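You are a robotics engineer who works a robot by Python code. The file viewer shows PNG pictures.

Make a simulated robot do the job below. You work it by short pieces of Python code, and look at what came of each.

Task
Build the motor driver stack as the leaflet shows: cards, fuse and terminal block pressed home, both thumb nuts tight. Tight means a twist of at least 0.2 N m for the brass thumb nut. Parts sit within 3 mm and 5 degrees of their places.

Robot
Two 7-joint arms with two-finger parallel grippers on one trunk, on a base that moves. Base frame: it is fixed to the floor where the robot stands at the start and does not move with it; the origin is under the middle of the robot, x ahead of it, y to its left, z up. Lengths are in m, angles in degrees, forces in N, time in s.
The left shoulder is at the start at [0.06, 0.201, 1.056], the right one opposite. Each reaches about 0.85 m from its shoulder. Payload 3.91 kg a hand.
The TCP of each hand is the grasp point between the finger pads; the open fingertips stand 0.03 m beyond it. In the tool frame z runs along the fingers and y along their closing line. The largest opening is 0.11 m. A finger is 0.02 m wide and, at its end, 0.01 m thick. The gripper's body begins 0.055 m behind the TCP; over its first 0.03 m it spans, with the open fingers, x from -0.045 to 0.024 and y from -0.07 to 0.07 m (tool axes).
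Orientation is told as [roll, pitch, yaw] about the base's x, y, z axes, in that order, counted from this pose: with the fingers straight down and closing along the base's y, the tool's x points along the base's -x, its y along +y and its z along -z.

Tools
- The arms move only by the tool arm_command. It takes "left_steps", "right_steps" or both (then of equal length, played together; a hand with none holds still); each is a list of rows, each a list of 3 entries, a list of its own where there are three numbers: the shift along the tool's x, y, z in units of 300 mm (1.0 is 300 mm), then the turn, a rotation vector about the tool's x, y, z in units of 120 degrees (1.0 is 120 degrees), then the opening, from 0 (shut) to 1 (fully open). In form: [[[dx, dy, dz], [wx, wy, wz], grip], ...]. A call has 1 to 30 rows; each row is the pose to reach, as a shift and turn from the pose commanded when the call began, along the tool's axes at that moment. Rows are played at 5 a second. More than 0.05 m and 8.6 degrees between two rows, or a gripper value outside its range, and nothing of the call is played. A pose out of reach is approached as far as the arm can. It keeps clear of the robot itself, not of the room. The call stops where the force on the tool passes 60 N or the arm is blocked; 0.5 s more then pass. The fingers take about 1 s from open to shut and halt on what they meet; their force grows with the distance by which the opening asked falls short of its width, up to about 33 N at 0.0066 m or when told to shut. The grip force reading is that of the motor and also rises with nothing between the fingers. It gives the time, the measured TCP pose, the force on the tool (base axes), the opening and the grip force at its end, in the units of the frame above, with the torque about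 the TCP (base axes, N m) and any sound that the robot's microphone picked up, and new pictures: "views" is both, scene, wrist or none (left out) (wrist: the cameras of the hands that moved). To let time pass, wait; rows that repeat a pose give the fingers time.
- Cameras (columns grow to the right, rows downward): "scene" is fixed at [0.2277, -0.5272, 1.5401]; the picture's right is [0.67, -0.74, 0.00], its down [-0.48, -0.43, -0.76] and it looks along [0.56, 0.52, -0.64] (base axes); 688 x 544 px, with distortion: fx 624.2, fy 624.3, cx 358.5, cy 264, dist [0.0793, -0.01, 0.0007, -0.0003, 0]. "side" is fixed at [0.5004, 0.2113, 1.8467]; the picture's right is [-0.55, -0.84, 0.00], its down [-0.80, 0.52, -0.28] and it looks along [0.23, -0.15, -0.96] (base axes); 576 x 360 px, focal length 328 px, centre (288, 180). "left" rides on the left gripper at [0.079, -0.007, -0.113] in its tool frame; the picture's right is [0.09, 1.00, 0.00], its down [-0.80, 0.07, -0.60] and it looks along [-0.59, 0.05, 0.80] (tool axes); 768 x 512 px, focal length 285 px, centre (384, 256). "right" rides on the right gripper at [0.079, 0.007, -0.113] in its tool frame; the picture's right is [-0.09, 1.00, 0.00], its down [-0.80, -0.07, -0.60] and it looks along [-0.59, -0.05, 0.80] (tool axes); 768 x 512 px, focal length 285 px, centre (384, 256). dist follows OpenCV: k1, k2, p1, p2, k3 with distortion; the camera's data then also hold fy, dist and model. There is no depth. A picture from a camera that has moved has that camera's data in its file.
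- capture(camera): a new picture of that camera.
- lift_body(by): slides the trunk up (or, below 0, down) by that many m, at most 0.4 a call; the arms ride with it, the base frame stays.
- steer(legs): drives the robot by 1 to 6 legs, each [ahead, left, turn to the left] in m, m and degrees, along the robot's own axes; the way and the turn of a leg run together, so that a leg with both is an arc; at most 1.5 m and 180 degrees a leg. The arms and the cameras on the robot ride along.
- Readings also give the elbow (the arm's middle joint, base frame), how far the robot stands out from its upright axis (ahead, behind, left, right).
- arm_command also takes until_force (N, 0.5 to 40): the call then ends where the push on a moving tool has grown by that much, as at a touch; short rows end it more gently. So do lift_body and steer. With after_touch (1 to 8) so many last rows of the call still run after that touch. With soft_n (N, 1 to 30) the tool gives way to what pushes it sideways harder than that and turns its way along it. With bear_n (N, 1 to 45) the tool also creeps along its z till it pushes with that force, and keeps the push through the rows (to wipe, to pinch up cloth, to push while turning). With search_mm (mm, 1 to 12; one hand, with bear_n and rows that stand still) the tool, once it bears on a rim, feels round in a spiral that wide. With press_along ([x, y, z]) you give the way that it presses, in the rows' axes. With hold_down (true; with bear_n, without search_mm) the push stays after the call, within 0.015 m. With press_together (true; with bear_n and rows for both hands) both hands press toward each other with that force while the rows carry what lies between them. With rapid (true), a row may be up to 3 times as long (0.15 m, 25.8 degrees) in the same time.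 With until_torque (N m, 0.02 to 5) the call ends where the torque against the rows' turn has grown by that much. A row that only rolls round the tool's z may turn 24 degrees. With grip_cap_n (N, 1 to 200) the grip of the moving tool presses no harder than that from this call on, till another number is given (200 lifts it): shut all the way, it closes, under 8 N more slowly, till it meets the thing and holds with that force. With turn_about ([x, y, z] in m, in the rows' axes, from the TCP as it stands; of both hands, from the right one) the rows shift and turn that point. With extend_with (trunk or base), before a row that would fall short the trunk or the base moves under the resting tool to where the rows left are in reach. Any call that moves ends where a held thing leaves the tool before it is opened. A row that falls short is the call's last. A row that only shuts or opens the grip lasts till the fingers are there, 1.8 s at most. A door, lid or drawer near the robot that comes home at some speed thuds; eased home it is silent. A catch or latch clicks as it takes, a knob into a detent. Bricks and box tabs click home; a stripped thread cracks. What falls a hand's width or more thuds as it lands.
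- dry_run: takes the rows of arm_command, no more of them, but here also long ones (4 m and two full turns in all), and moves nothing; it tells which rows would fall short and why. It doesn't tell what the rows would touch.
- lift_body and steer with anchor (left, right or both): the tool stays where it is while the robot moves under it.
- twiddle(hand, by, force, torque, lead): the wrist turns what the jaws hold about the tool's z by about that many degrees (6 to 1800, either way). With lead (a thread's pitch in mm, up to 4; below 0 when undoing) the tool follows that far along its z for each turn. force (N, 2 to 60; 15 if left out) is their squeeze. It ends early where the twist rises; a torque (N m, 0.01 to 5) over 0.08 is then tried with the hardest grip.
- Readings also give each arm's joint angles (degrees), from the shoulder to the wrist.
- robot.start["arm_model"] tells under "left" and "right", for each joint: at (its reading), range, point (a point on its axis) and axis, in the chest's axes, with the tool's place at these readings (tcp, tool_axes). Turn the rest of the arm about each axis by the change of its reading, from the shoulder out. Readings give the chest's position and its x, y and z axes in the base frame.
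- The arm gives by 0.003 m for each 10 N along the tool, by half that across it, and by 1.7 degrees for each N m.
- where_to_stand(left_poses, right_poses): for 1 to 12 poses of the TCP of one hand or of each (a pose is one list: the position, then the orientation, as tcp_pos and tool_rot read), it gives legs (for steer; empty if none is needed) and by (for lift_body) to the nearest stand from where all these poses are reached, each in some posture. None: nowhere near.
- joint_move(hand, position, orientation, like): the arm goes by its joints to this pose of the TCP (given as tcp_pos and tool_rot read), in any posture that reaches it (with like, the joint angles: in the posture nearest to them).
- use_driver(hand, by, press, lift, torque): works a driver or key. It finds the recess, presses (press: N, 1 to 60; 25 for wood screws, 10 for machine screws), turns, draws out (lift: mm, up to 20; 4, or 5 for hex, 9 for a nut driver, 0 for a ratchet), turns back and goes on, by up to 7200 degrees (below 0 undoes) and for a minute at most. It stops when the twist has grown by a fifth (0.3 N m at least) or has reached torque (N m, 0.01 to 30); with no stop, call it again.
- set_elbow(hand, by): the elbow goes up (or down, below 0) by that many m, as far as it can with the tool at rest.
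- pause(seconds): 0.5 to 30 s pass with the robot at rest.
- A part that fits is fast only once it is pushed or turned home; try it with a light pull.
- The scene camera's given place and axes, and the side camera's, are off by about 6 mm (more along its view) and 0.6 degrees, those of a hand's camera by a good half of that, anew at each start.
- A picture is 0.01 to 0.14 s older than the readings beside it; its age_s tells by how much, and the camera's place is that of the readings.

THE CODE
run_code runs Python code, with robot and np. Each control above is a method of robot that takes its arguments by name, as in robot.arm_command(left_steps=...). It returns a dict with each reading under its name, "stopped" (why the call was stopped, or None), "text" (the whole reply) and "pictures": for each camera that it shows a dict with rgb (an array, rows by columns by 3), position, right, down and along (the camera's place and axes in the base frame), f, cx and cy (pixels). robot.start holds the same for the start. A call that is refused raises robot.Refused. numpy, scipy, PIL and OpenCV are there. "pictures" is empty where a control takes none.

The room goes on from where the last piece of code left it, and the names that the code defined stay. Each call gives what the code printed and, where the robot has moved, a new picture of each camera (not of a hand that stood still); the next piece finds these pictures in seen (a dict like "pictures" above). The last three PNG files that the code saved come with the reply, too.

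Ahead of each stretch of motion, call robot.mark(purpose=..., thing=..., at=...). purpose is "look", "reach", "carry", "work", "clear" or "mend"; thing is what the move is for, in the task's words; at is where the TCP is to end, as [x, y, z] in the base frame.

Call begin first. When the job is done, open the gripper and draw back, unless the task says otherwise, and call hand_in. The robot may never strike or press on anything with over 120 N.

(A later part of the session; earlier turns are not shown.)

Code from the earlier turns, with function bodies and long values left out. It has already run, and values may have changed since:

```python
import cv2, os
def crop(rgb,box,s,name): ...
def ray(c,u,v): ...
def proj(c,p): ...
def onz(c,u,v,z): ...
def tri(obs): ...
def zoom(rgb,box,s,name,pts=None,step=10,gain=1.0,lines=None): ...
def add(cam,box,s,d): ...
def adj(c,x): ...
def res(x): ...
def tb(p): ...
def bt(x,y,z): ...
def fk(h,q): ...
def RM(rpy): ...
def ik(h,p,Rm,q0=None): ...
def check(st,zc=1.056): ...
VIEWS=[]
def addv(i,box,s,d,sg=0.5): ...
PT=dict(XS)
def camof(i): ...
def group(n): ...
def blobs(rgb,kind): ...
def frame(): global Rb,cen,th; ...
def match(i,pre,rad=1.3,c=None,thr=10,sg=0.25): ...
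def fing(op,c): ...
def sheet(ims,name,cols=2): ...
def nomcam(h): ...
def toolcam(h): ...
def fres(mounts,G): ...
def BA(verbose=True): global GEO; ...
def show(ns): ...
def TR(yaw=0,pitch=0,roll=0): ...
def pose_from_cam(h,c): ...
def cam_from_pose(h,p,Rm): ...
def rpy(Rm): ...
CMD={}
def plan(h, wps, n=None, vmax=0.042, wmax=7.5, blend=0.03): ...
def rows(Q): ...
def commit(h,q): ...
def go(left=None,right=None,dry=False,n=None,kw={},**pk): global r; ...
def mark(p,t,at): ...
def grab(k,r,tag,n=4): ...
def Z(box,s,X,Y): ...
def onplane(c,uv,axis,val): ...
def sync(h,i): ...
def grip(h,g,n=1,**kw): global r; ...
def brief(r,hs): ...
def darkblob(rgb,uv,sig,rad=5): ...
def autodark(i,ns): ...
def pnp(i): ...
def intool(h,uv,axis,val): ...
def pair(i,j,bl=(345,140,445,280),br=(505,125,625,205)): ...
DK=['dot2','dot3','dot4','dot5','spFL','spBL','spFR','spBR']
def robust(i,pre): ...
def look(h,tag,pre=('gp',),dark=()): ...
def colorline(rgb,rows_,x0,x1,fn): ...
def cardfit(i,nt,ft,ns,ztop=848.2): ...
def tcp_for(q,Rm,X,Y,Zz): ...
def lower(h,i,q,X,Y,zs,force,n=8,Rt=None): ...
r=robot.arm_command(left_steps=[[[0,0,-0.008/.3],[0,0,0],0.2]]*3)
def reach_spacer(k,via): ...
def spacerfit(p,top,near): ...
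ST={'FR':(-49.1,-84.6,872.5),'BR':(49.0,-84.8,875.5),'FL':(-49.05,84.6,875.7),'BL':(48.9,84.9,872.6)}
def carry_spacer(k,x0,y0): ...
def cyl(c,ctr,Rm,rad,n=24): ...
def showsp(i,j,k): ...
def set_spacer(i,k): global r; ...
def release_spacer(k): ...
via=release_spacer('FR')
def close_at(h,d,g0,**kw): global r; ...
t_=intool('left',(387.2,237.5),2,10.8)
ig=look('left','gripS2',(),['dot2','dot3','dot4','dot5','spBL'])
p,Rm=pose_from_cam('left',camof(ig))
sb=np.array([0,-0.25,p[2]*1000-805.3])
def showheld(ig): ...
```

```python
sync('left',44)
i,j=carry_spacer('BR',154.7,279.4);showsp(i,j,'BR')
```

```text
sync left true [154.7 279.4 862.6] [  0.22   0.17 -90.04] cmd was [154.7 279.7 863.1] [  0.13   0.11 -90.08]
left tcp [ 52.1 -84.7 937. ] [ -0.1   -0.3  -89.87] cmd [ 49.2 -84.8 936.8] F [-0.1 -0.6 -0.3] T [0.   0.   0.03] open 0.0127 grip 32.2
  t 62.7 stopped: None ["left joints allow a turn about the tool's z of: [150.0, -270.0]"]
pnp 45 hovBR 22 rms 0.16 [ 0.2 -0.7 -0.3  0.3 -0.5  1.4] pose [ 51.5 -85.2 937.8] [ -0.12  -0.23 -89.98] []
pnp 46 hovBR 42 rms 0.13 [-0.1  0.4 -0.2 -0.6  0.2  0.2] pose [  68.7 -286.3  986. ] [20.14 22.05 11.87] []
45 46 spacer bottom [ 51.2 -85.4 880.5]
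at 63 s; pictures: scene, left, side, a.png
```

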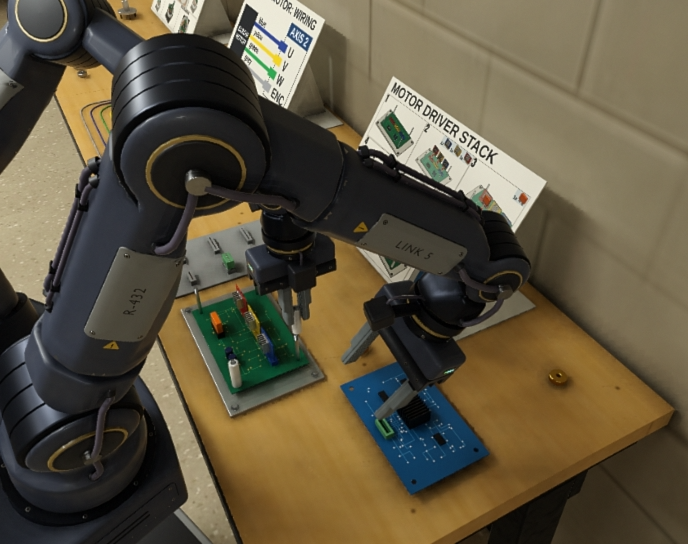

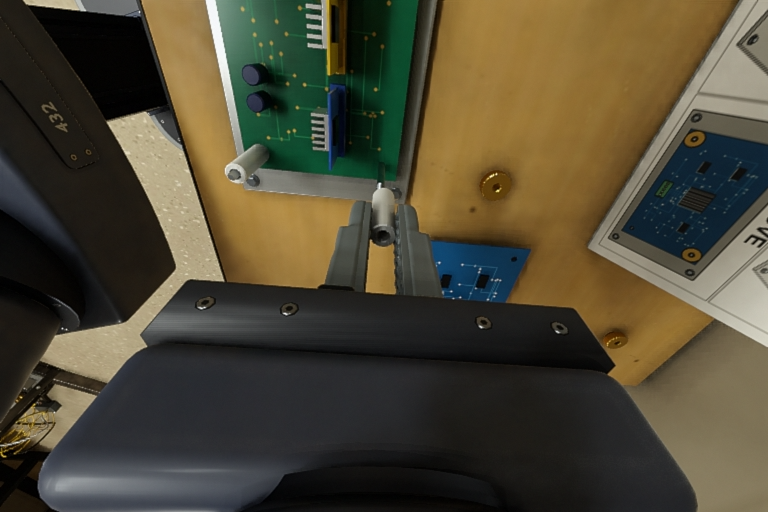

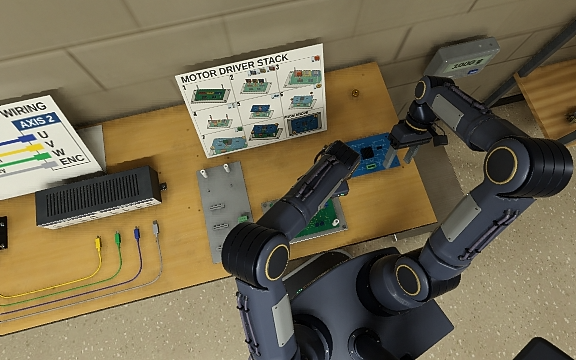

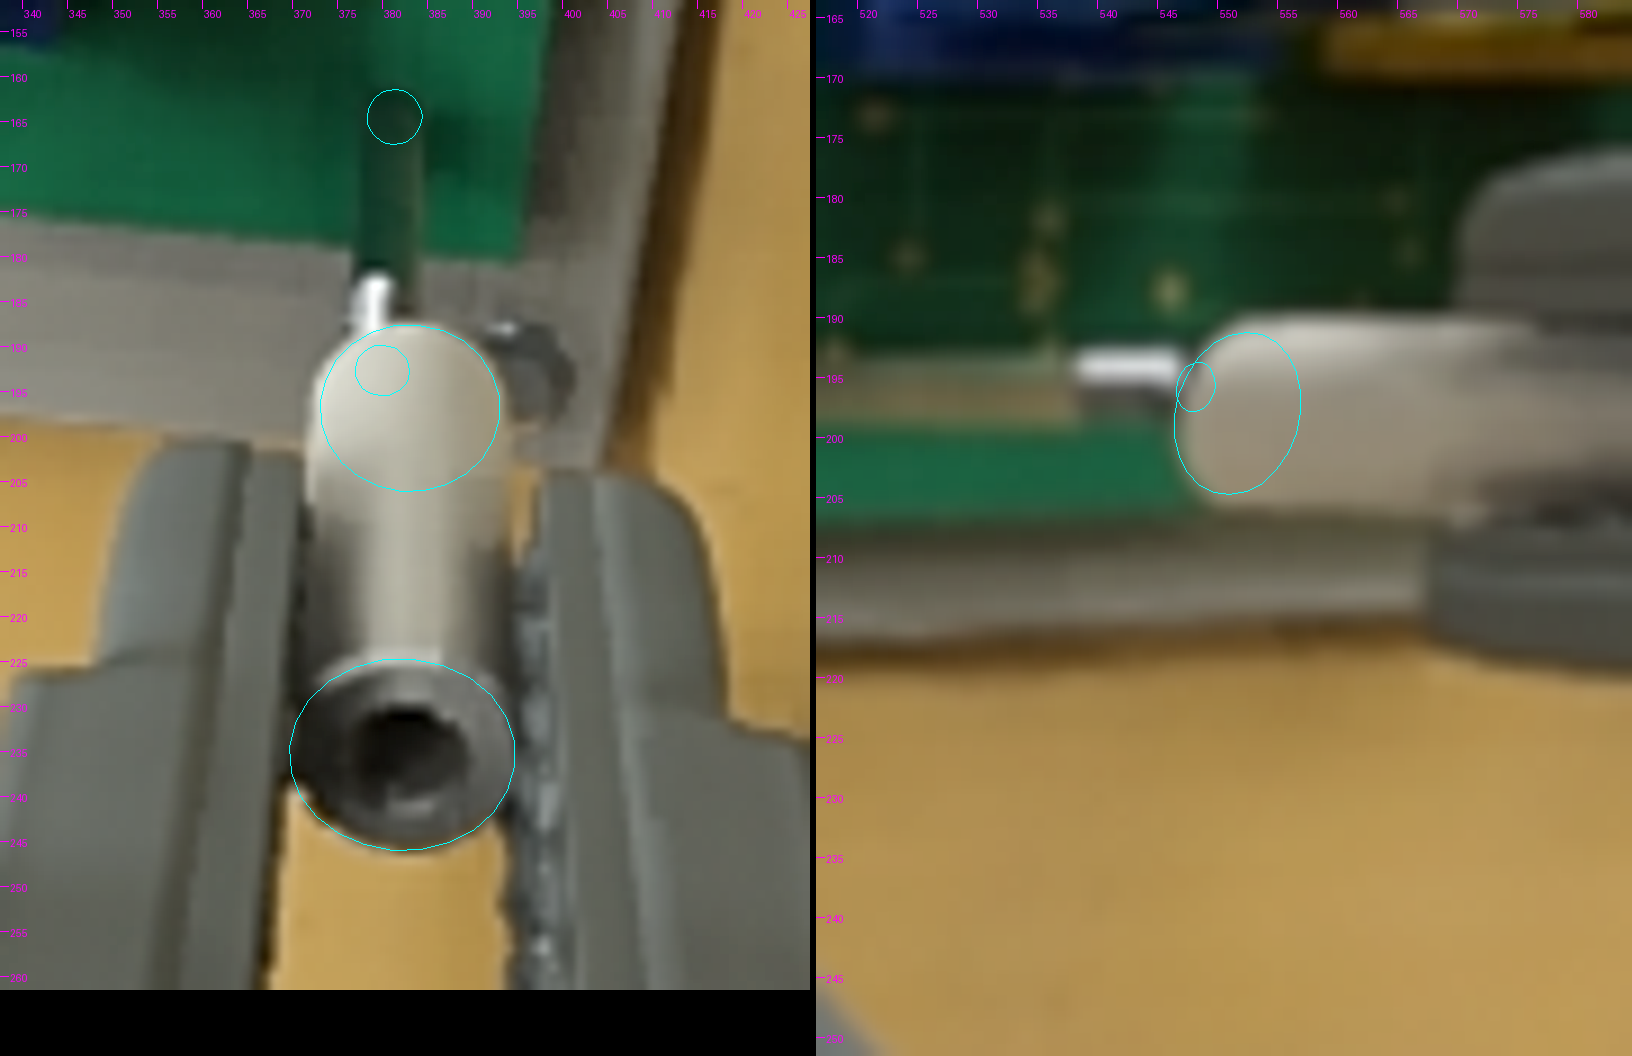

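```python
def set_spacer(i,k):
    X,Y,Zt=ST[k];p,Rm=pose_from_cam('left',camof(i));CMD['left'][0]=p;CMD['left'][1]=Rm
    zs=[Zt+2.5,Zt+0.5,Zt-4]+list(np.linspace(Zt-4,818,9)[1:]);Rs=Rm
    Q=np.array([np.r_[Rs.T@(tcp_for(sb,Rm,X,Y,z)-p),0,0,0,0] for z in zs])
    global r
    r=robot.arm_command(left_steps=rows(Q),until_force=6);commit('left',Q[-1]);brief(r,['left'])
    i=look('left','set'+k);j=look('right','set'+k,('gp','bp'))
    p,Rm=pose_from_cam('left',camof(i));print(i,j,'spacer bottom',tb(p+Rm@sb/1000));showsp(i,j,k);return i
i=set_spacer(45,'BR')
```

```text
left tcp [ 49.1 -83.5 876. ] [ -0.1   -0.4  -89.87] cmd [ 49.4 -84.6 875.3] F [ 2.3 -2.9  0.9] T [-0.02 -0.02 -0.02] open 0.0127 grip 33.4
  t 66.3 stopped: stopped in row 11 (left hand): the force on the tool changed by as much as was asked; the commanded pose now lies on the row's line, as far along as the tool got ["left joints allow a turn about the tool's z of: [150.0, -270.0]", "stopped in row 11 (left hand): the force on the tool changed by as much as was asked; the commanded pose now lies on the row's line, as far along as the tool got"]
pnp 47 setBR 21 rms 0.15 [-0.1  1.   0.3 -0.6 -0.9  1.4] pose [ 48.9 -84.8 876.5] [ -0.06  -0.23 -90.04] []
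pnp 48 setBR 35 rms 0.08 [-0.1  0.5 -0.3 -0.2 -0.   0.3] pose [  68.8 -286.5  986. ] [20.15 22.08 11.87] []
47 48 spacer bottom [ 48.6 -85.  819.1]
at 66 s; pictures: scene, left, side, a.png
```

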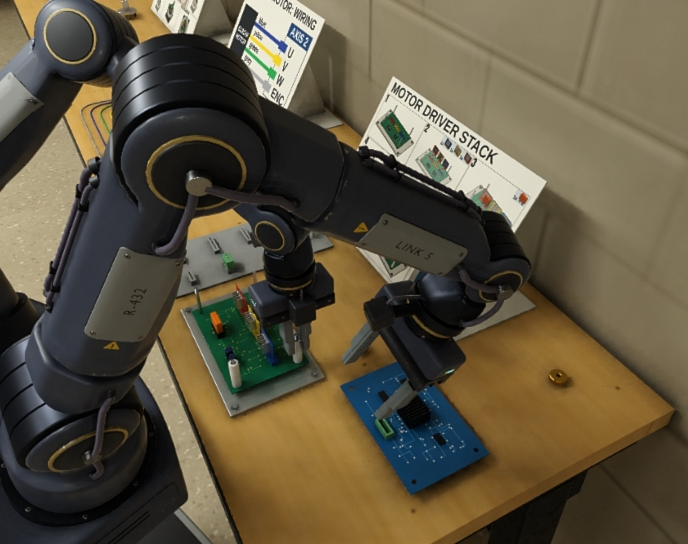

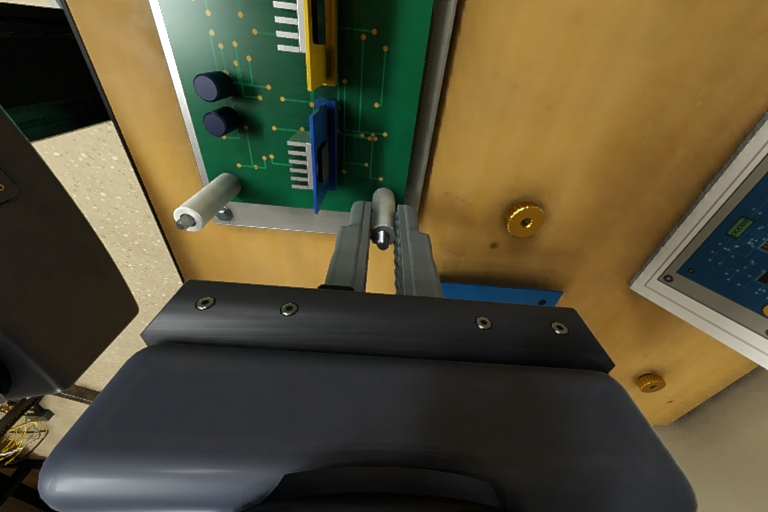

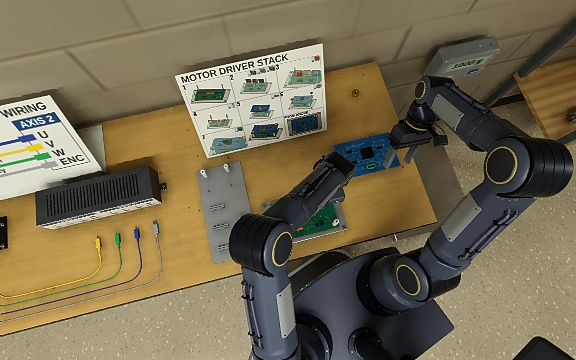

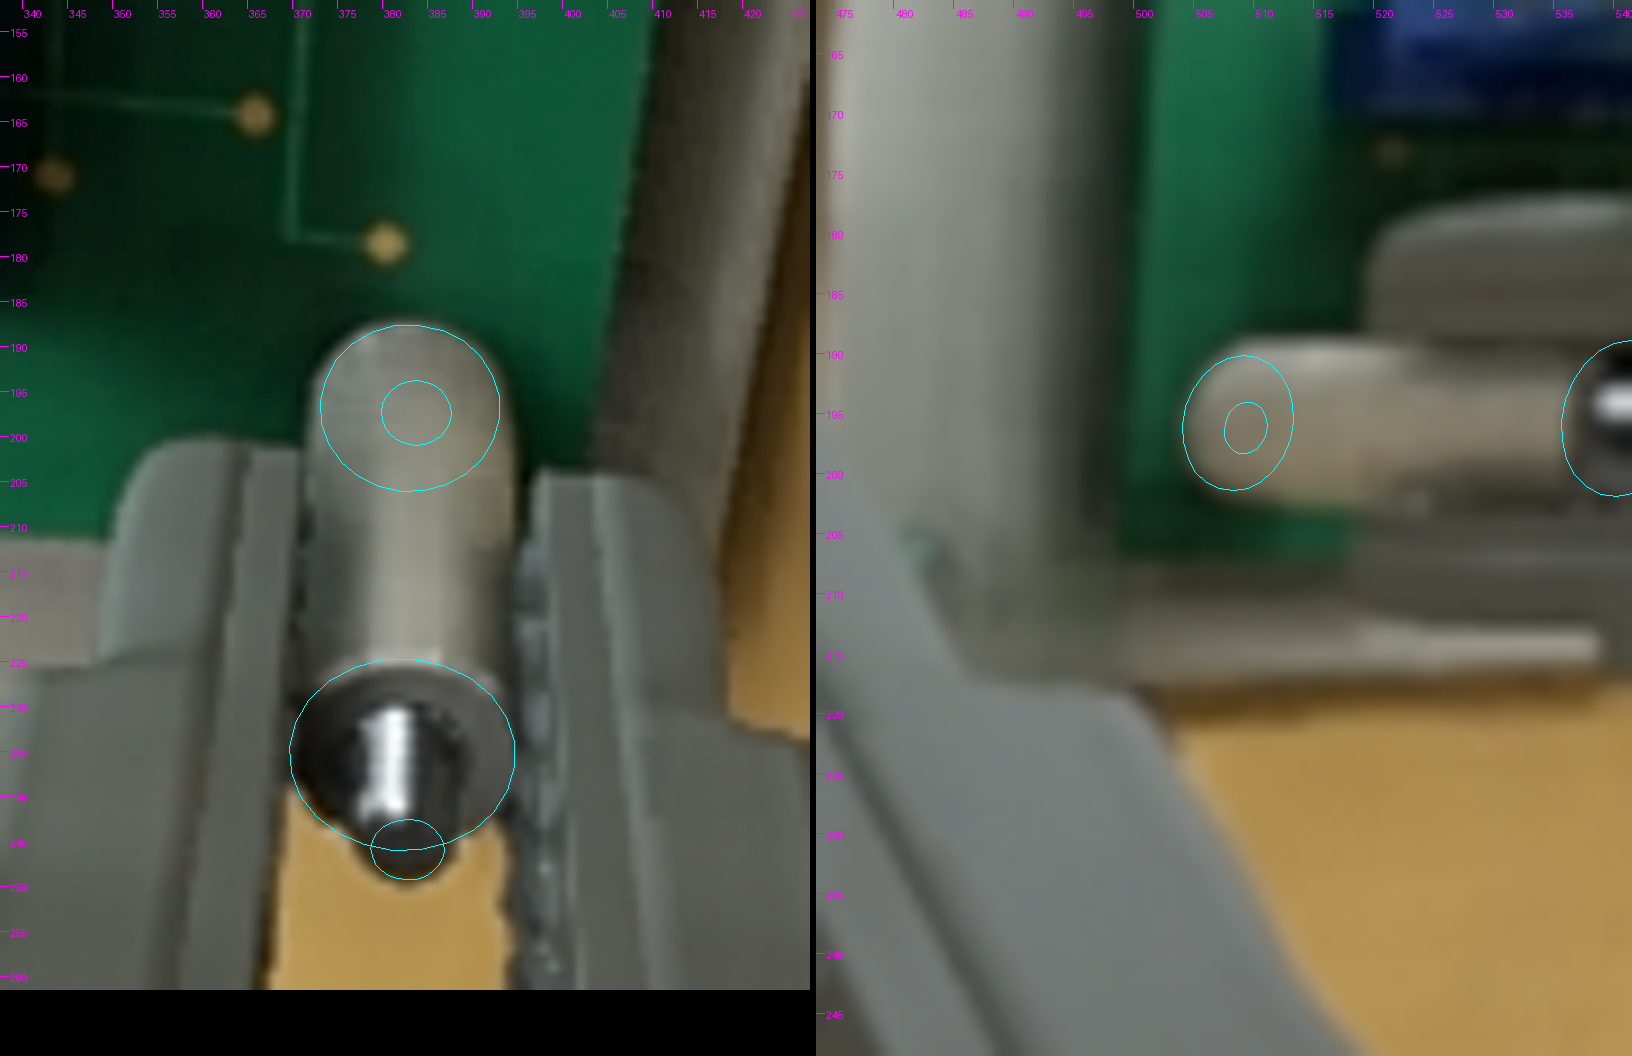

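```python
def reach_spacer(k,via):
    x,y,_=tb(PT[k]);mark('reach','spacer',bt(x,y,862))
    go(left=via+[(bt(x,y,905),TR(-90),0.25),(bt(x,y,862),TR(-90),0.25)],blend=0.04)
    i=look('left','at'+k,(),DK[:4]+[k]);zoom(VIEWS[i]['rgb'],(340,170,430,270),8,'a.png',gain=1.0,step=5,pts=proj(camof(i),[PT[k] for k in PT]));print(i);return i
via=release_spacer('BR')
i=reach_spacer('spBR',via+[(bt(130,80,928),TR(-90),0.25),(bt(205,197,920),TR(-90),0.25)])
```

```text
left tcp [ 48.4 -82.4 876.3] [ -0.2   -0.3  -89.87] cmd [ 49.4 -84.6 875.3] F [ 0.1 -0.2 -0.6] T [ 0.01 -0.02  0.02] open 0.0268 grip 0.1
  t 67.1 stopped: None ["left joints allow a turn about the tool's z of: [150.0, -270.0]"]
pnp 49 relBR 21 rms 0.14 [-0.9  0.2  0.6 -0.  -0.3  0.5] pose [ 48.5 -82.7 876.5] [ -0.18  -0.22 -90.02] []
sync left true [ 48.5 -82.7 876.5] [ -0.18  -0.22 -90.02] cmd was [ 49.4 -84.6 875.3] [ -0.12  -0.23 -89.98]
left tcp [207.9 203.7 862.7] [  0.     0.2  -89.97] cmd [209.5 205.1 862. ] F [-0.3 -0.4  0.2] T [ 0.01 -0.01  0.  ] open 0.0268 grip 0.1
  t 70.1 stopped: None ["left joints allow a turn about the tool's z of: [100.0, -280.0]"]
pnp 50 atspBR 3 rms 0.37 [ 0.1 -0.   0.8 -0.2 -0.4 -0.9] pose [208.6 204.2 862.1] [ -0.03   0.2  -89.88] []
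50
at 70 s; pictures: scene, left, side, a.png
```

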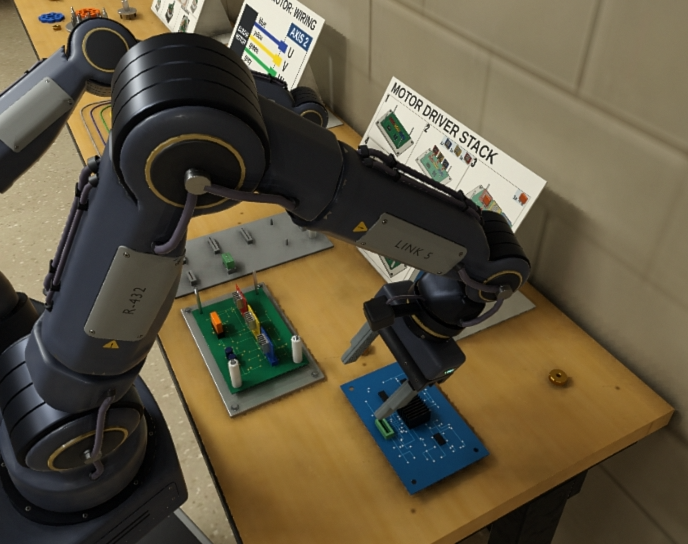

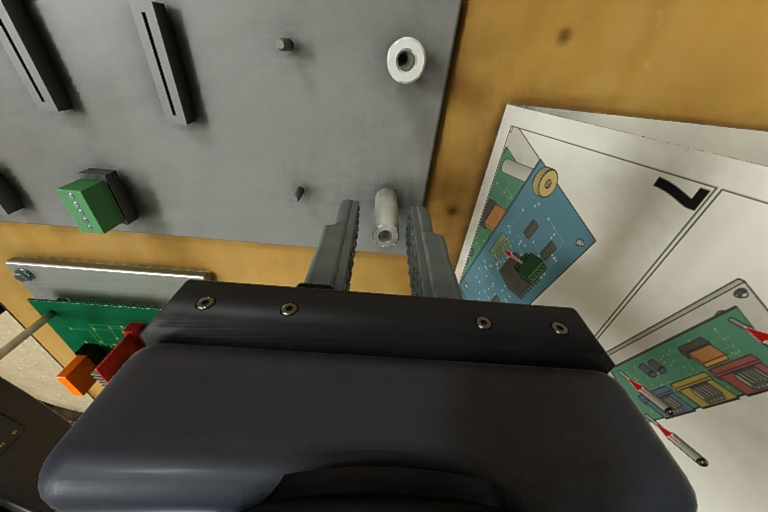

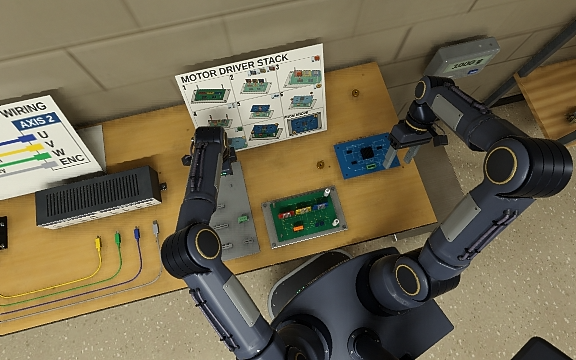

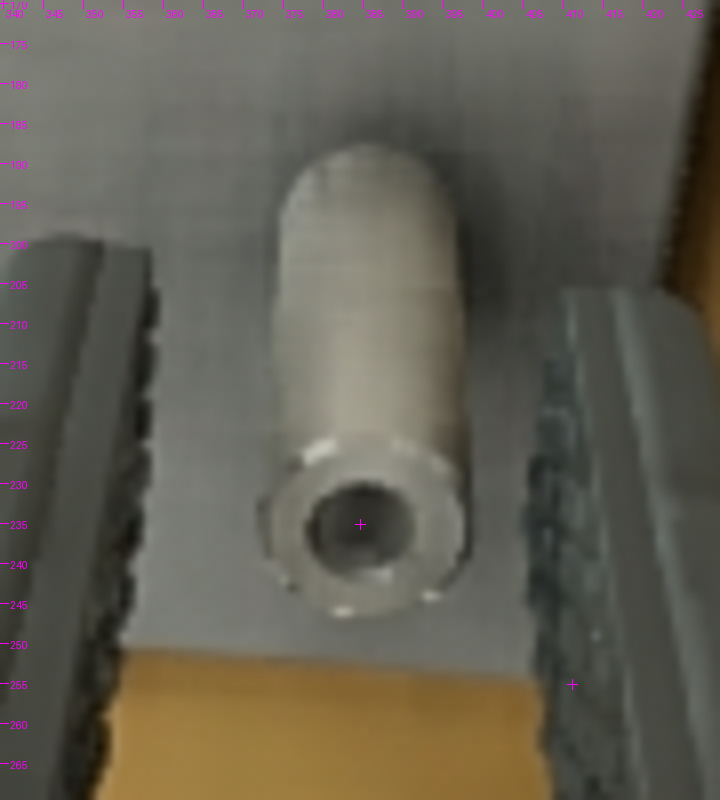

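```python
sync('left',50);t_=intool('left',(385.3,235.4),2,10.2);print(t_)
close_at('left',[t_[0],t_[1]+0.2,0],0.22)
sb=np.array([0,-0.25,57.2])
i,j=carry_spacer('FL',209.5,205);showsp(i,j,'FL')
```

```text
sync left true [208.6 204.2 862.1] [ -0.03   0.2  -89.88] cmd was [209.5 205.1 862. ] [  0.   0. -90.]
[ 0.4  1.3 10.2]
left tcp [209.6 204.4 862.6] [  0.3    0.   -89.97] cmd [210.1 204.7 862.1] F [ 0.4  0.9 -0.7] T [-0.    0.01 -0.03] open 0.0127 grip 32.6
  t 71.0 stopped: None ["left joints allow a turn about the tool's z of: [100.0, -280.0]"]
left tcp [-47.8  84.1 937. ] [  0.2   -0.4  -89.97] cmd [-48.8  84.6 936.9] F [ 0.4  0.  -0.6] T [ 0.02 -0.03 -0.01] open 0.0127 grip 32.9
  t 73.6 stopped: None ["left joints allow a turn about the tool's z of: [150.0, -300.0]"]
pnp 51 hovFL 15 rms 0.22 [ 0.2  0.8  1.   0.2 -0.1  1.4] pose [-47.5  83.5 937.5] [  0.26  -0.31 -89.96] []
pnp 52 hovFL 42 rms 0.15 [-0.4  0.3 -0.3 -0.3  0.7  0.2] pose [  68.7 -286.4  986. ] [20.17 22.08 11.89] []
51 52 spacer bottom [-47.4  83.2 880.3]
at 74 s; pictures: scene, left, side, a.png
```

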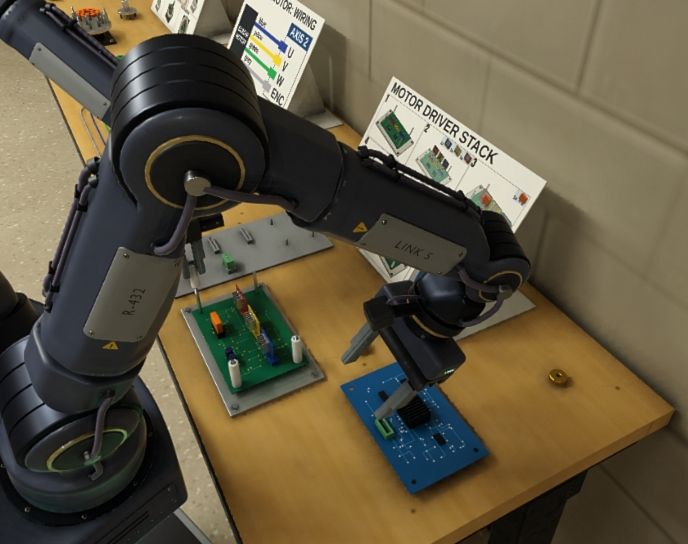

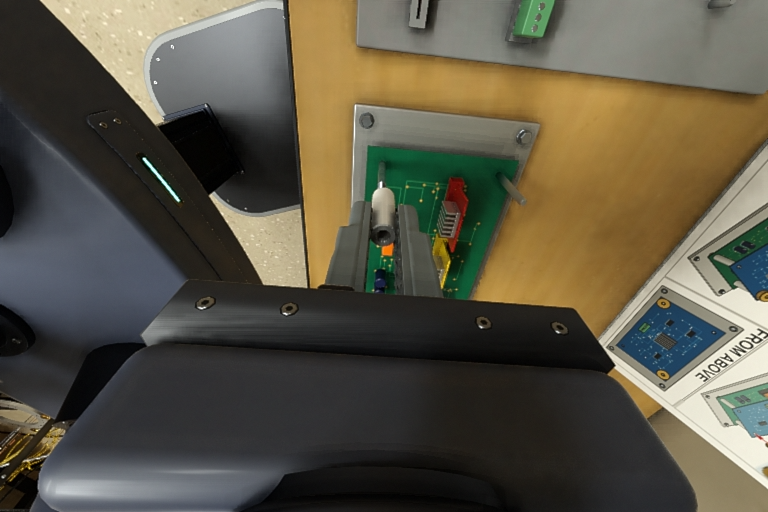

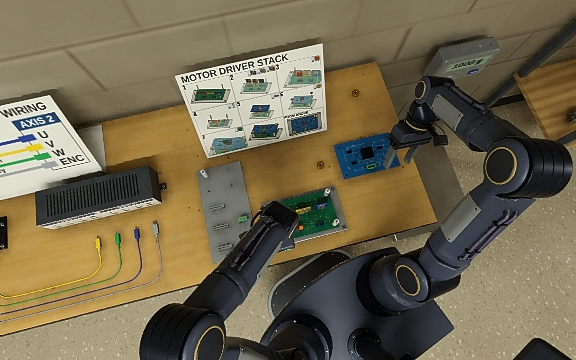

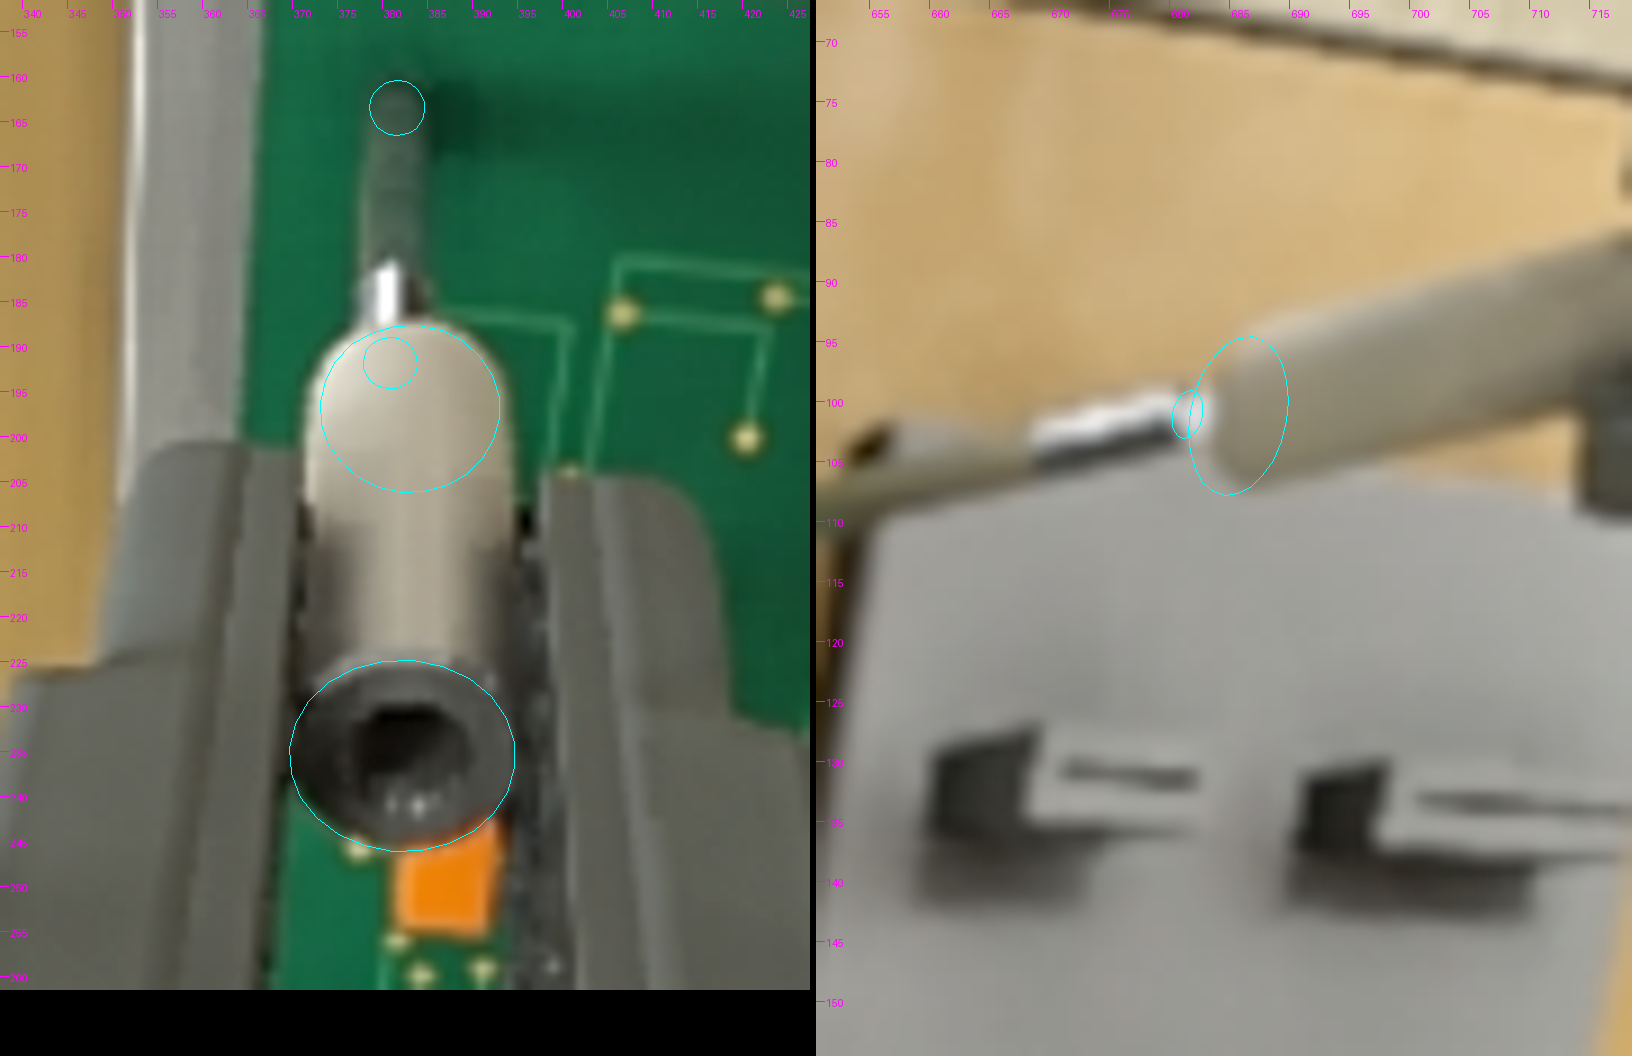

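```python
sb[0]=0.3
i=set_spacer(51,'FL');os.replace('a.png','b.png')
p,Rm=pose_from_cam('left',camof(i))
if tb(p+Rm@sb/1000)[2]<821.3:
    via=release_spacer('FL')
    i=reach_spacer('spBL',via+[(bt(80,185,928),TR(-90),0.25),(bt(202,274,920),TR(-90),0.25)])
```

```text
left tcp [-49.4  86.5 877.4] [  0.4   -0.4  -90.07] cmd [-49.1  84.6 875.2] F [ 3.3 -2.7  0.2] T [-0.02 -0.02  0.  ] open 0.0127 grip 32.4
  t 77.2 stopped: stopped in row 11 (left hand): the force on the tool changed by as much as was asked; the commanded pose now lies on the row's line, as far along as the tool got ["left joints allow a turn about the tool's z of: [150.0, -310.0]", "stopped in row 11 (left hand): the force on the tool changed by as much as was asked; the commanded pose now lies on the row's line, as far along as the tool got"]
pnp 53 setFL 8 rms 0.11 [-0.4  0.   0.7  0.1 -0.3 -0.3] pose [-49.3  84.8 876.6] [  0.41  -0.37 -90.04] []
pnp 54 setFL 42 rms 0.11 [-0.1  0.4 -0.3 -0.5  0.3  0.3] pose [  68.7 -286.5  986. ] [20.17 22.07 11.87] []
53 54 spacer bottom [-49.1  84.7 819.4]
left tcp [-50.7  87.4 875.8] [  0.3   -0.4  -90.07] cmd [-49.1  84.6 875.2] F [0.  0.  0.4] T [-0.01 -0.    0.  ] open 0.0267 grip 0.1
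  t 77.9 stopped: None ["left joints allow a turn about the tool's z of: [150.0, -310.0]"]
pnp 55 relFL 7 rms 0.13 [-0.5 -0.6  1.   0.4 -0.6  0. ] pose [-50.6  85.8 876. ] [  0.36  -0.32 -90.09] []
sync left true [-50.6  85.8 876. ] [  0.36  -0.32 -90.09] cmd was [-49.1  84.6 875.2] [  0.26  -0.31 -89.96]
left tcp [209.7 280.5 861.6] [ -0.2    0.1  -90.07] cmd [209.5 280.1 862. ] F [ 0.6  0.4 -0.3] T [0.   0.   0.02] open 0.0267 grip 0.1
  t 80.9 stopped: None ["left joints allow a turn about the tool's z of: [90.0, -280.0]"]
pnp 56 atspBL 4 rms 0.24 [-1.3  1.   1.2 -0.3 -1.  -1.3] pose [209.2 280.5 863.2] [ -0.33   0.17 -90.04] []
56
at 81 s; pictures: scene, left, side, b.png, a.png
```

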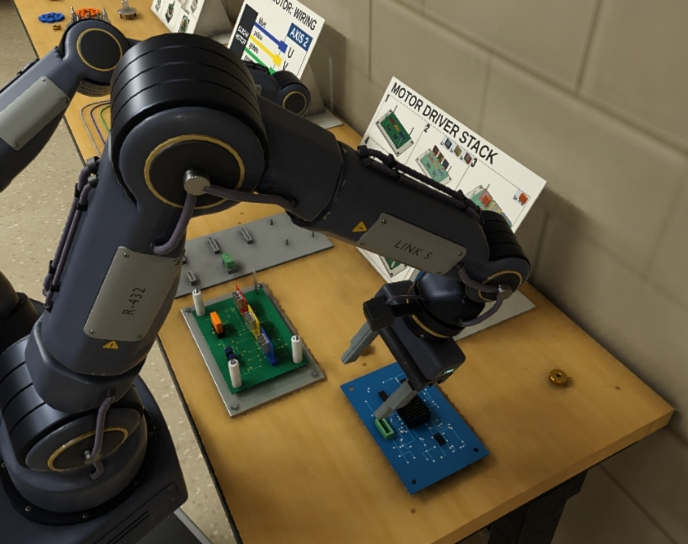

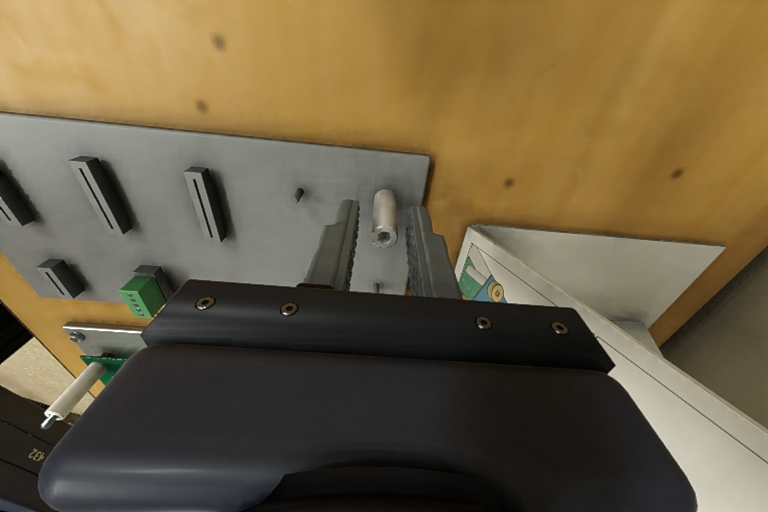

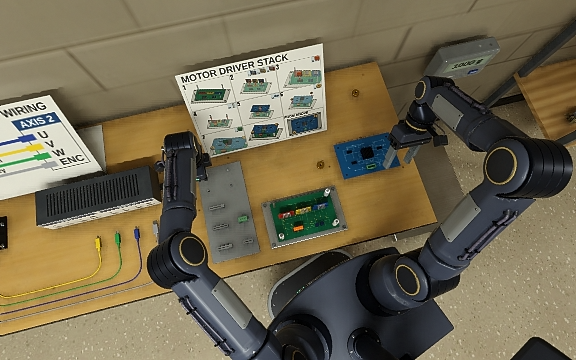

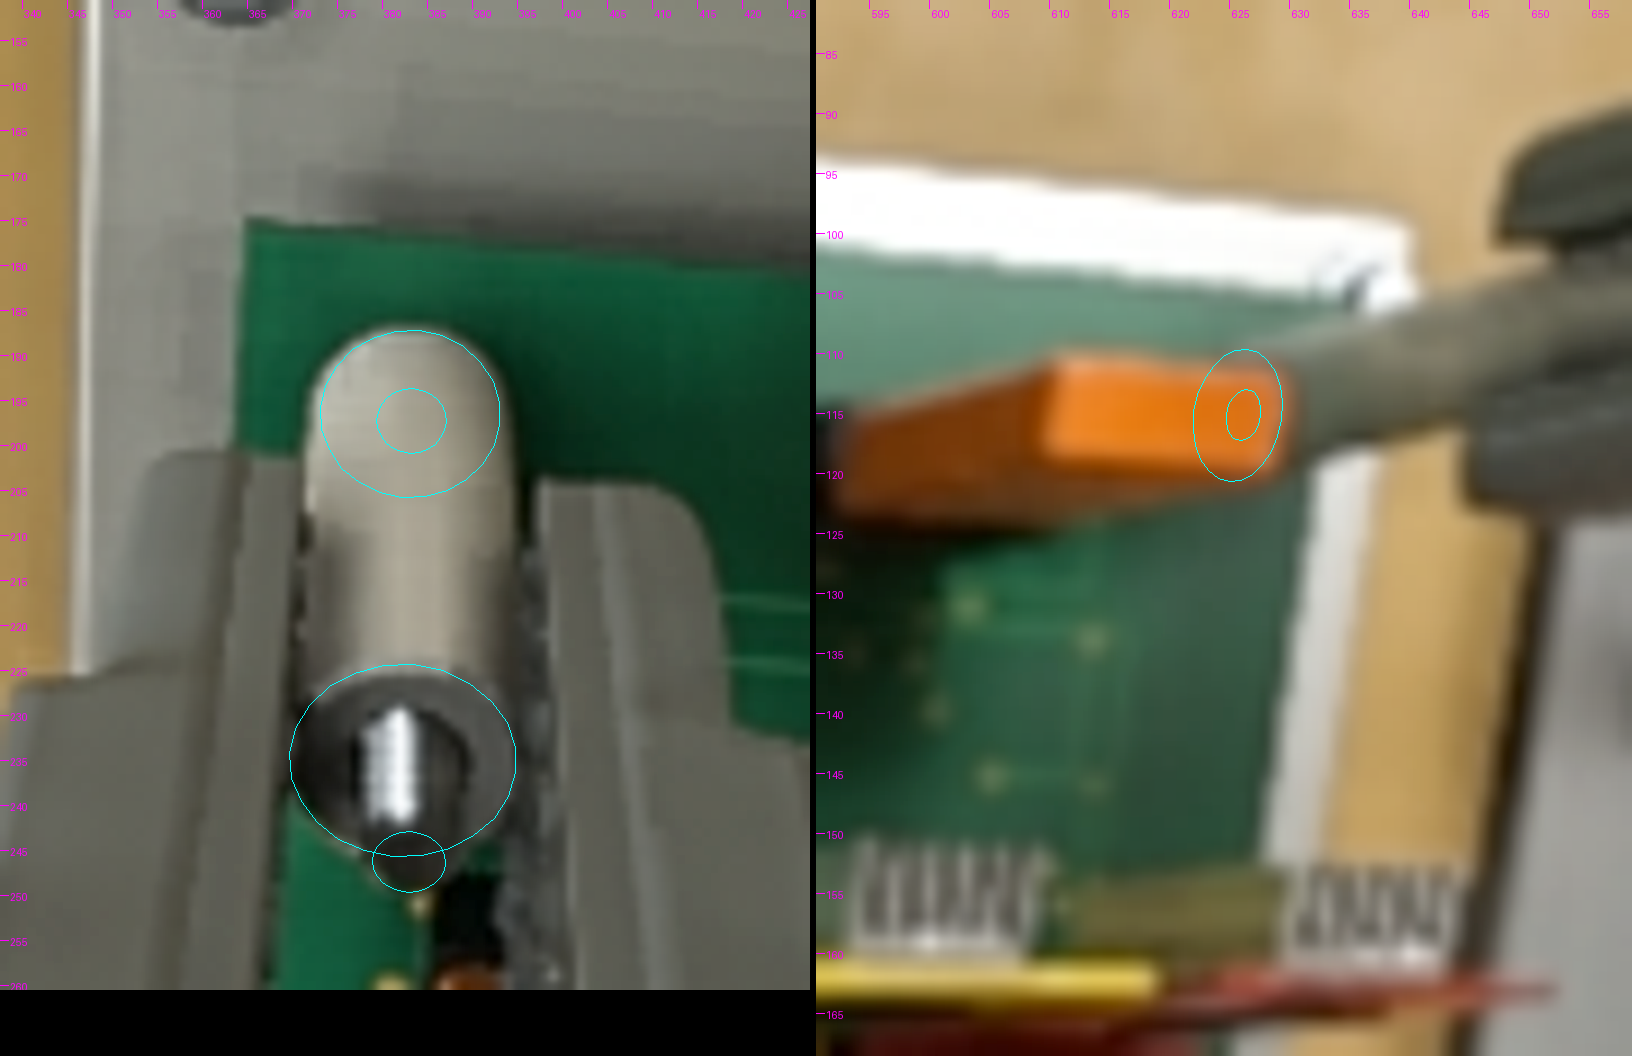

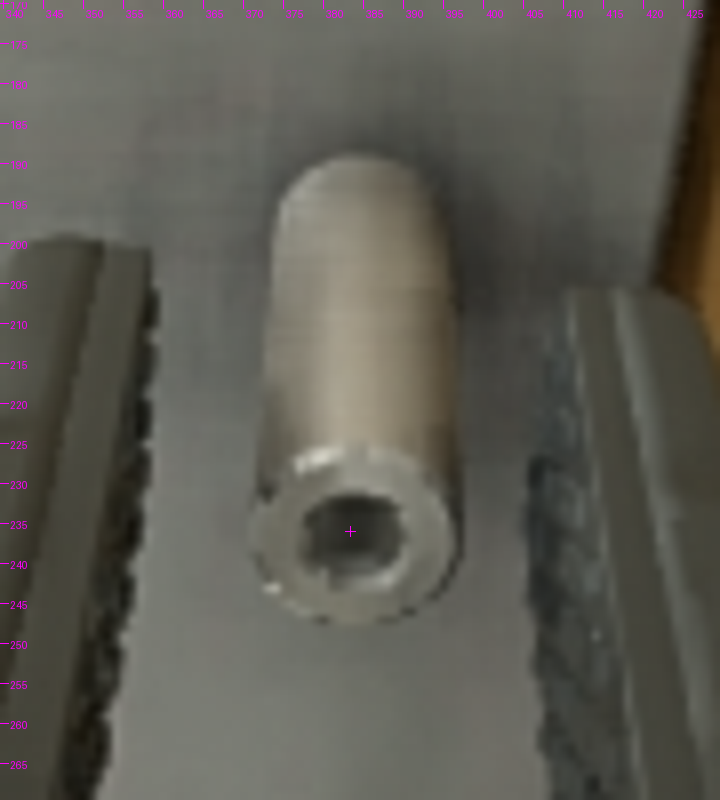

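```python
sync('left',56);t_=intool('left',(384.0,236.4),2,10.7);print(t_)
close_at('left',[t_[0],t_[1]+0.2,0],0.22)
sb=np.array([0,-0.25,57.6])
i,j=carry_spacer('BL',209.5,280);showsp(i,j,'BL')
```

```text
sync left true [209.2 280.5 863.2] [ -0.33   0.17 -90.04] cmd was [209.5 280.1 862. ] [ -0.   0. -90.]
[-0.6  0.7 10.7]
left tcp [210.4 280.4 863. ] [ -0.3    0.1  -90.07] cmd [210.1 279.9 863.2] F [0.  0.2 0.2] T [-0.02  0.02  0.01] open 0.0128 grip 32.8
  t 81.8 stopped: None ["left joints allow a turn about the tool's z of: [90.0, -280.0]"]
left tcp [ 48.3  84.6 933.2] [  0.1    0.   -90.07] cmd [ 49.1  84.9 934.2] F [-0.3 -1.   0.1] T [ 0.01 -0.03 -0.03] open 0.0128 grip 32.9
  t 84.3 stopped: None ["left joints allow a turn about the tool's z of: [140.0, -300.0]"]
pnp 57 hovBL 21 rms 0.13 [-0.5 -0.6  1.5  0.5  0.1 -0.1] pose [ 48.7  84.3 932.4] [  0.16   0.01 -90.03] []
pnp 58 hovBL 43 rms 0.13 [-0.1  0.5 -0.1 -0.6  0.2  0.4] pose [  68.8 -286.3  986. ] [20.14 22.05 11.86] []
57 58 spacer bottom [ 48.6  84.3 874.8]
at 84 s; pictures: scene, left, side, a.png
```

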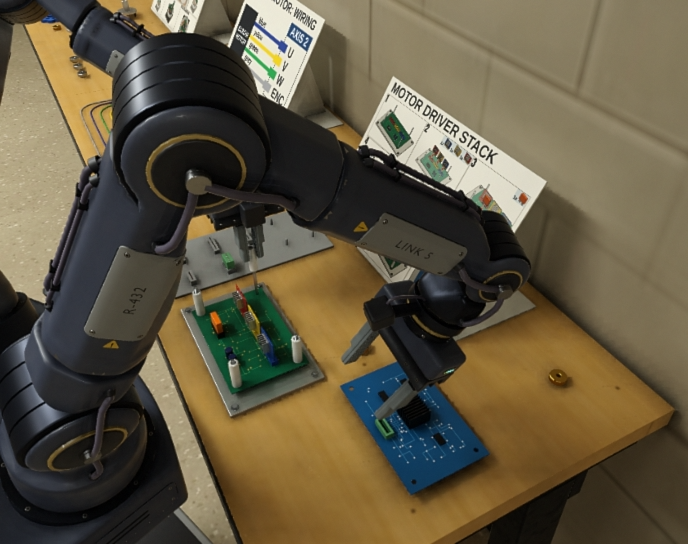

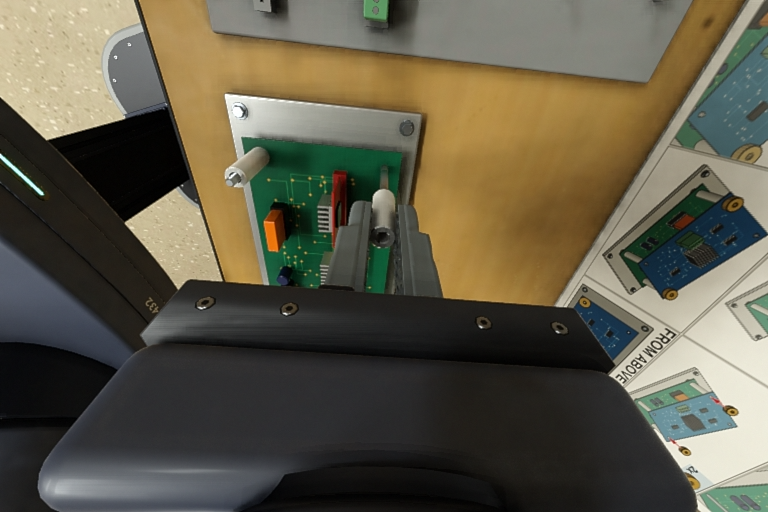

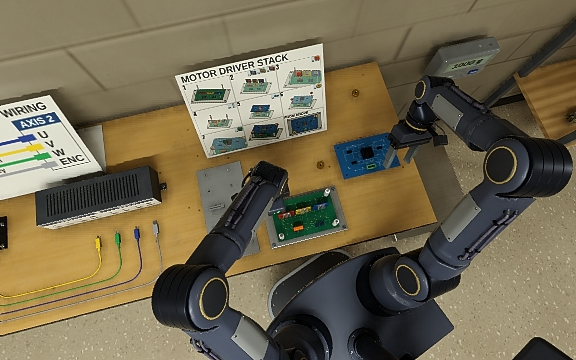

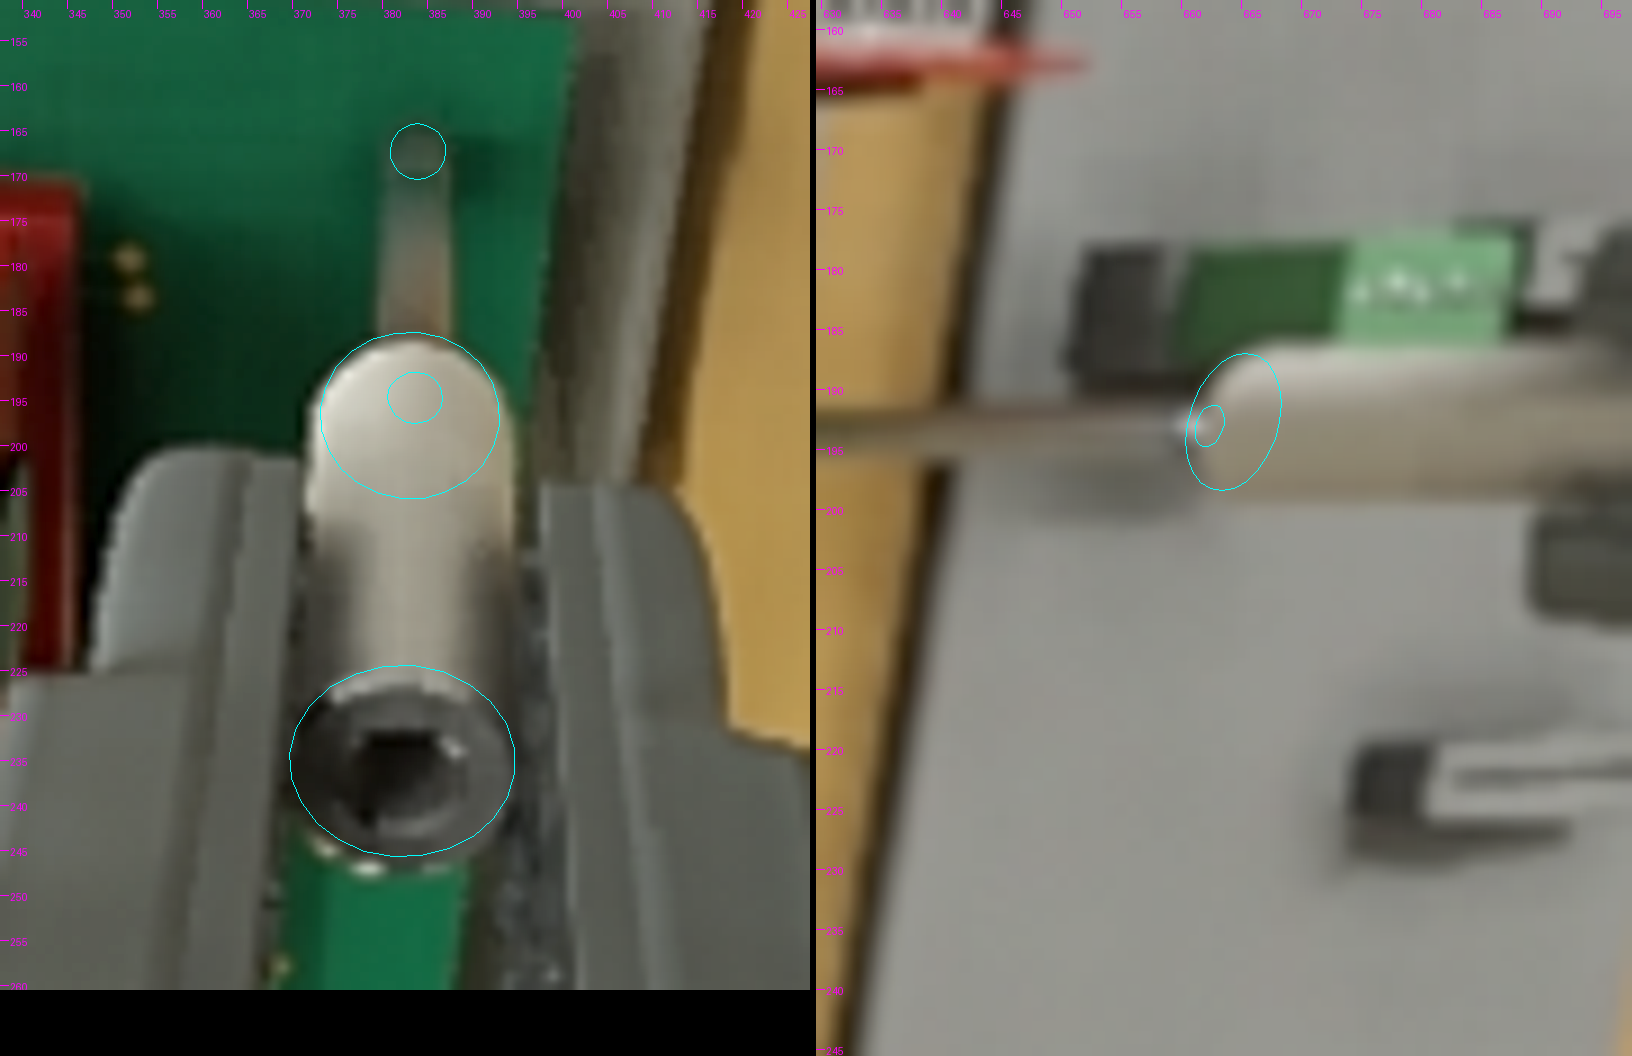

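```python
sb[0]=-0.7
X,Y,Zt=ST['BL'];p,Rm=pose_from_cam('left',camof(57));CMD['left'][0]=p;CMD['left'][1]=Rm
zs=[Zt+1.2,Zt-3]+list(np.linspace(Zt-3,818,9)[1:])
Q=np.array([np.r_[Rm.T@(tcp_for(sb,Rm,X,84.7,z)-p),0,0,0,0] for z in zs])
r=robot.arm_command(left_steps=rows(Q),until_force=6);commit('left',Q[-1]);brief(r,['left'])
i=look('left','setBL');j=look('right','setBL',('gp','bp'))
p,Rm=pose_from_cam('left',camof(i));print(i,j,'spacer bottom',tb(p+Rm@sb/1000));showsp(i,j,'BL')
```

```text
left tcp [ 48.9  85.5 877.9] [  0.1    0.   -90.07] cmd [ 49.   85.4 875.6] F [-0.6 -0.5 -0.7] T [-0.01  0.01  0.01] open 0.0128 grip 33.2
  t 87.1 stopped: None ["left joints allow a turn about the tool's z of: [140.0, -300.0]"]
pnp 59 setBL 10 rms 0.10 [-0.2  1.6 -0.4 -0.5 -0.2 -0.2] pose [ 49.2  85.4 877.7] [  0.09   0.13 -90.02] []
pnp 60 setBL 43 rms 0.14 [-0.3  0.5 -0.2 -0.4  0.4  0.2] pose [  68.7 -286.5  986.1] [20.16 22.05 11.87] []
59 60 spacer bottom [ 49.1  84.8 820.1]
at 87 s; pictures: scene, left, side, a.png
```

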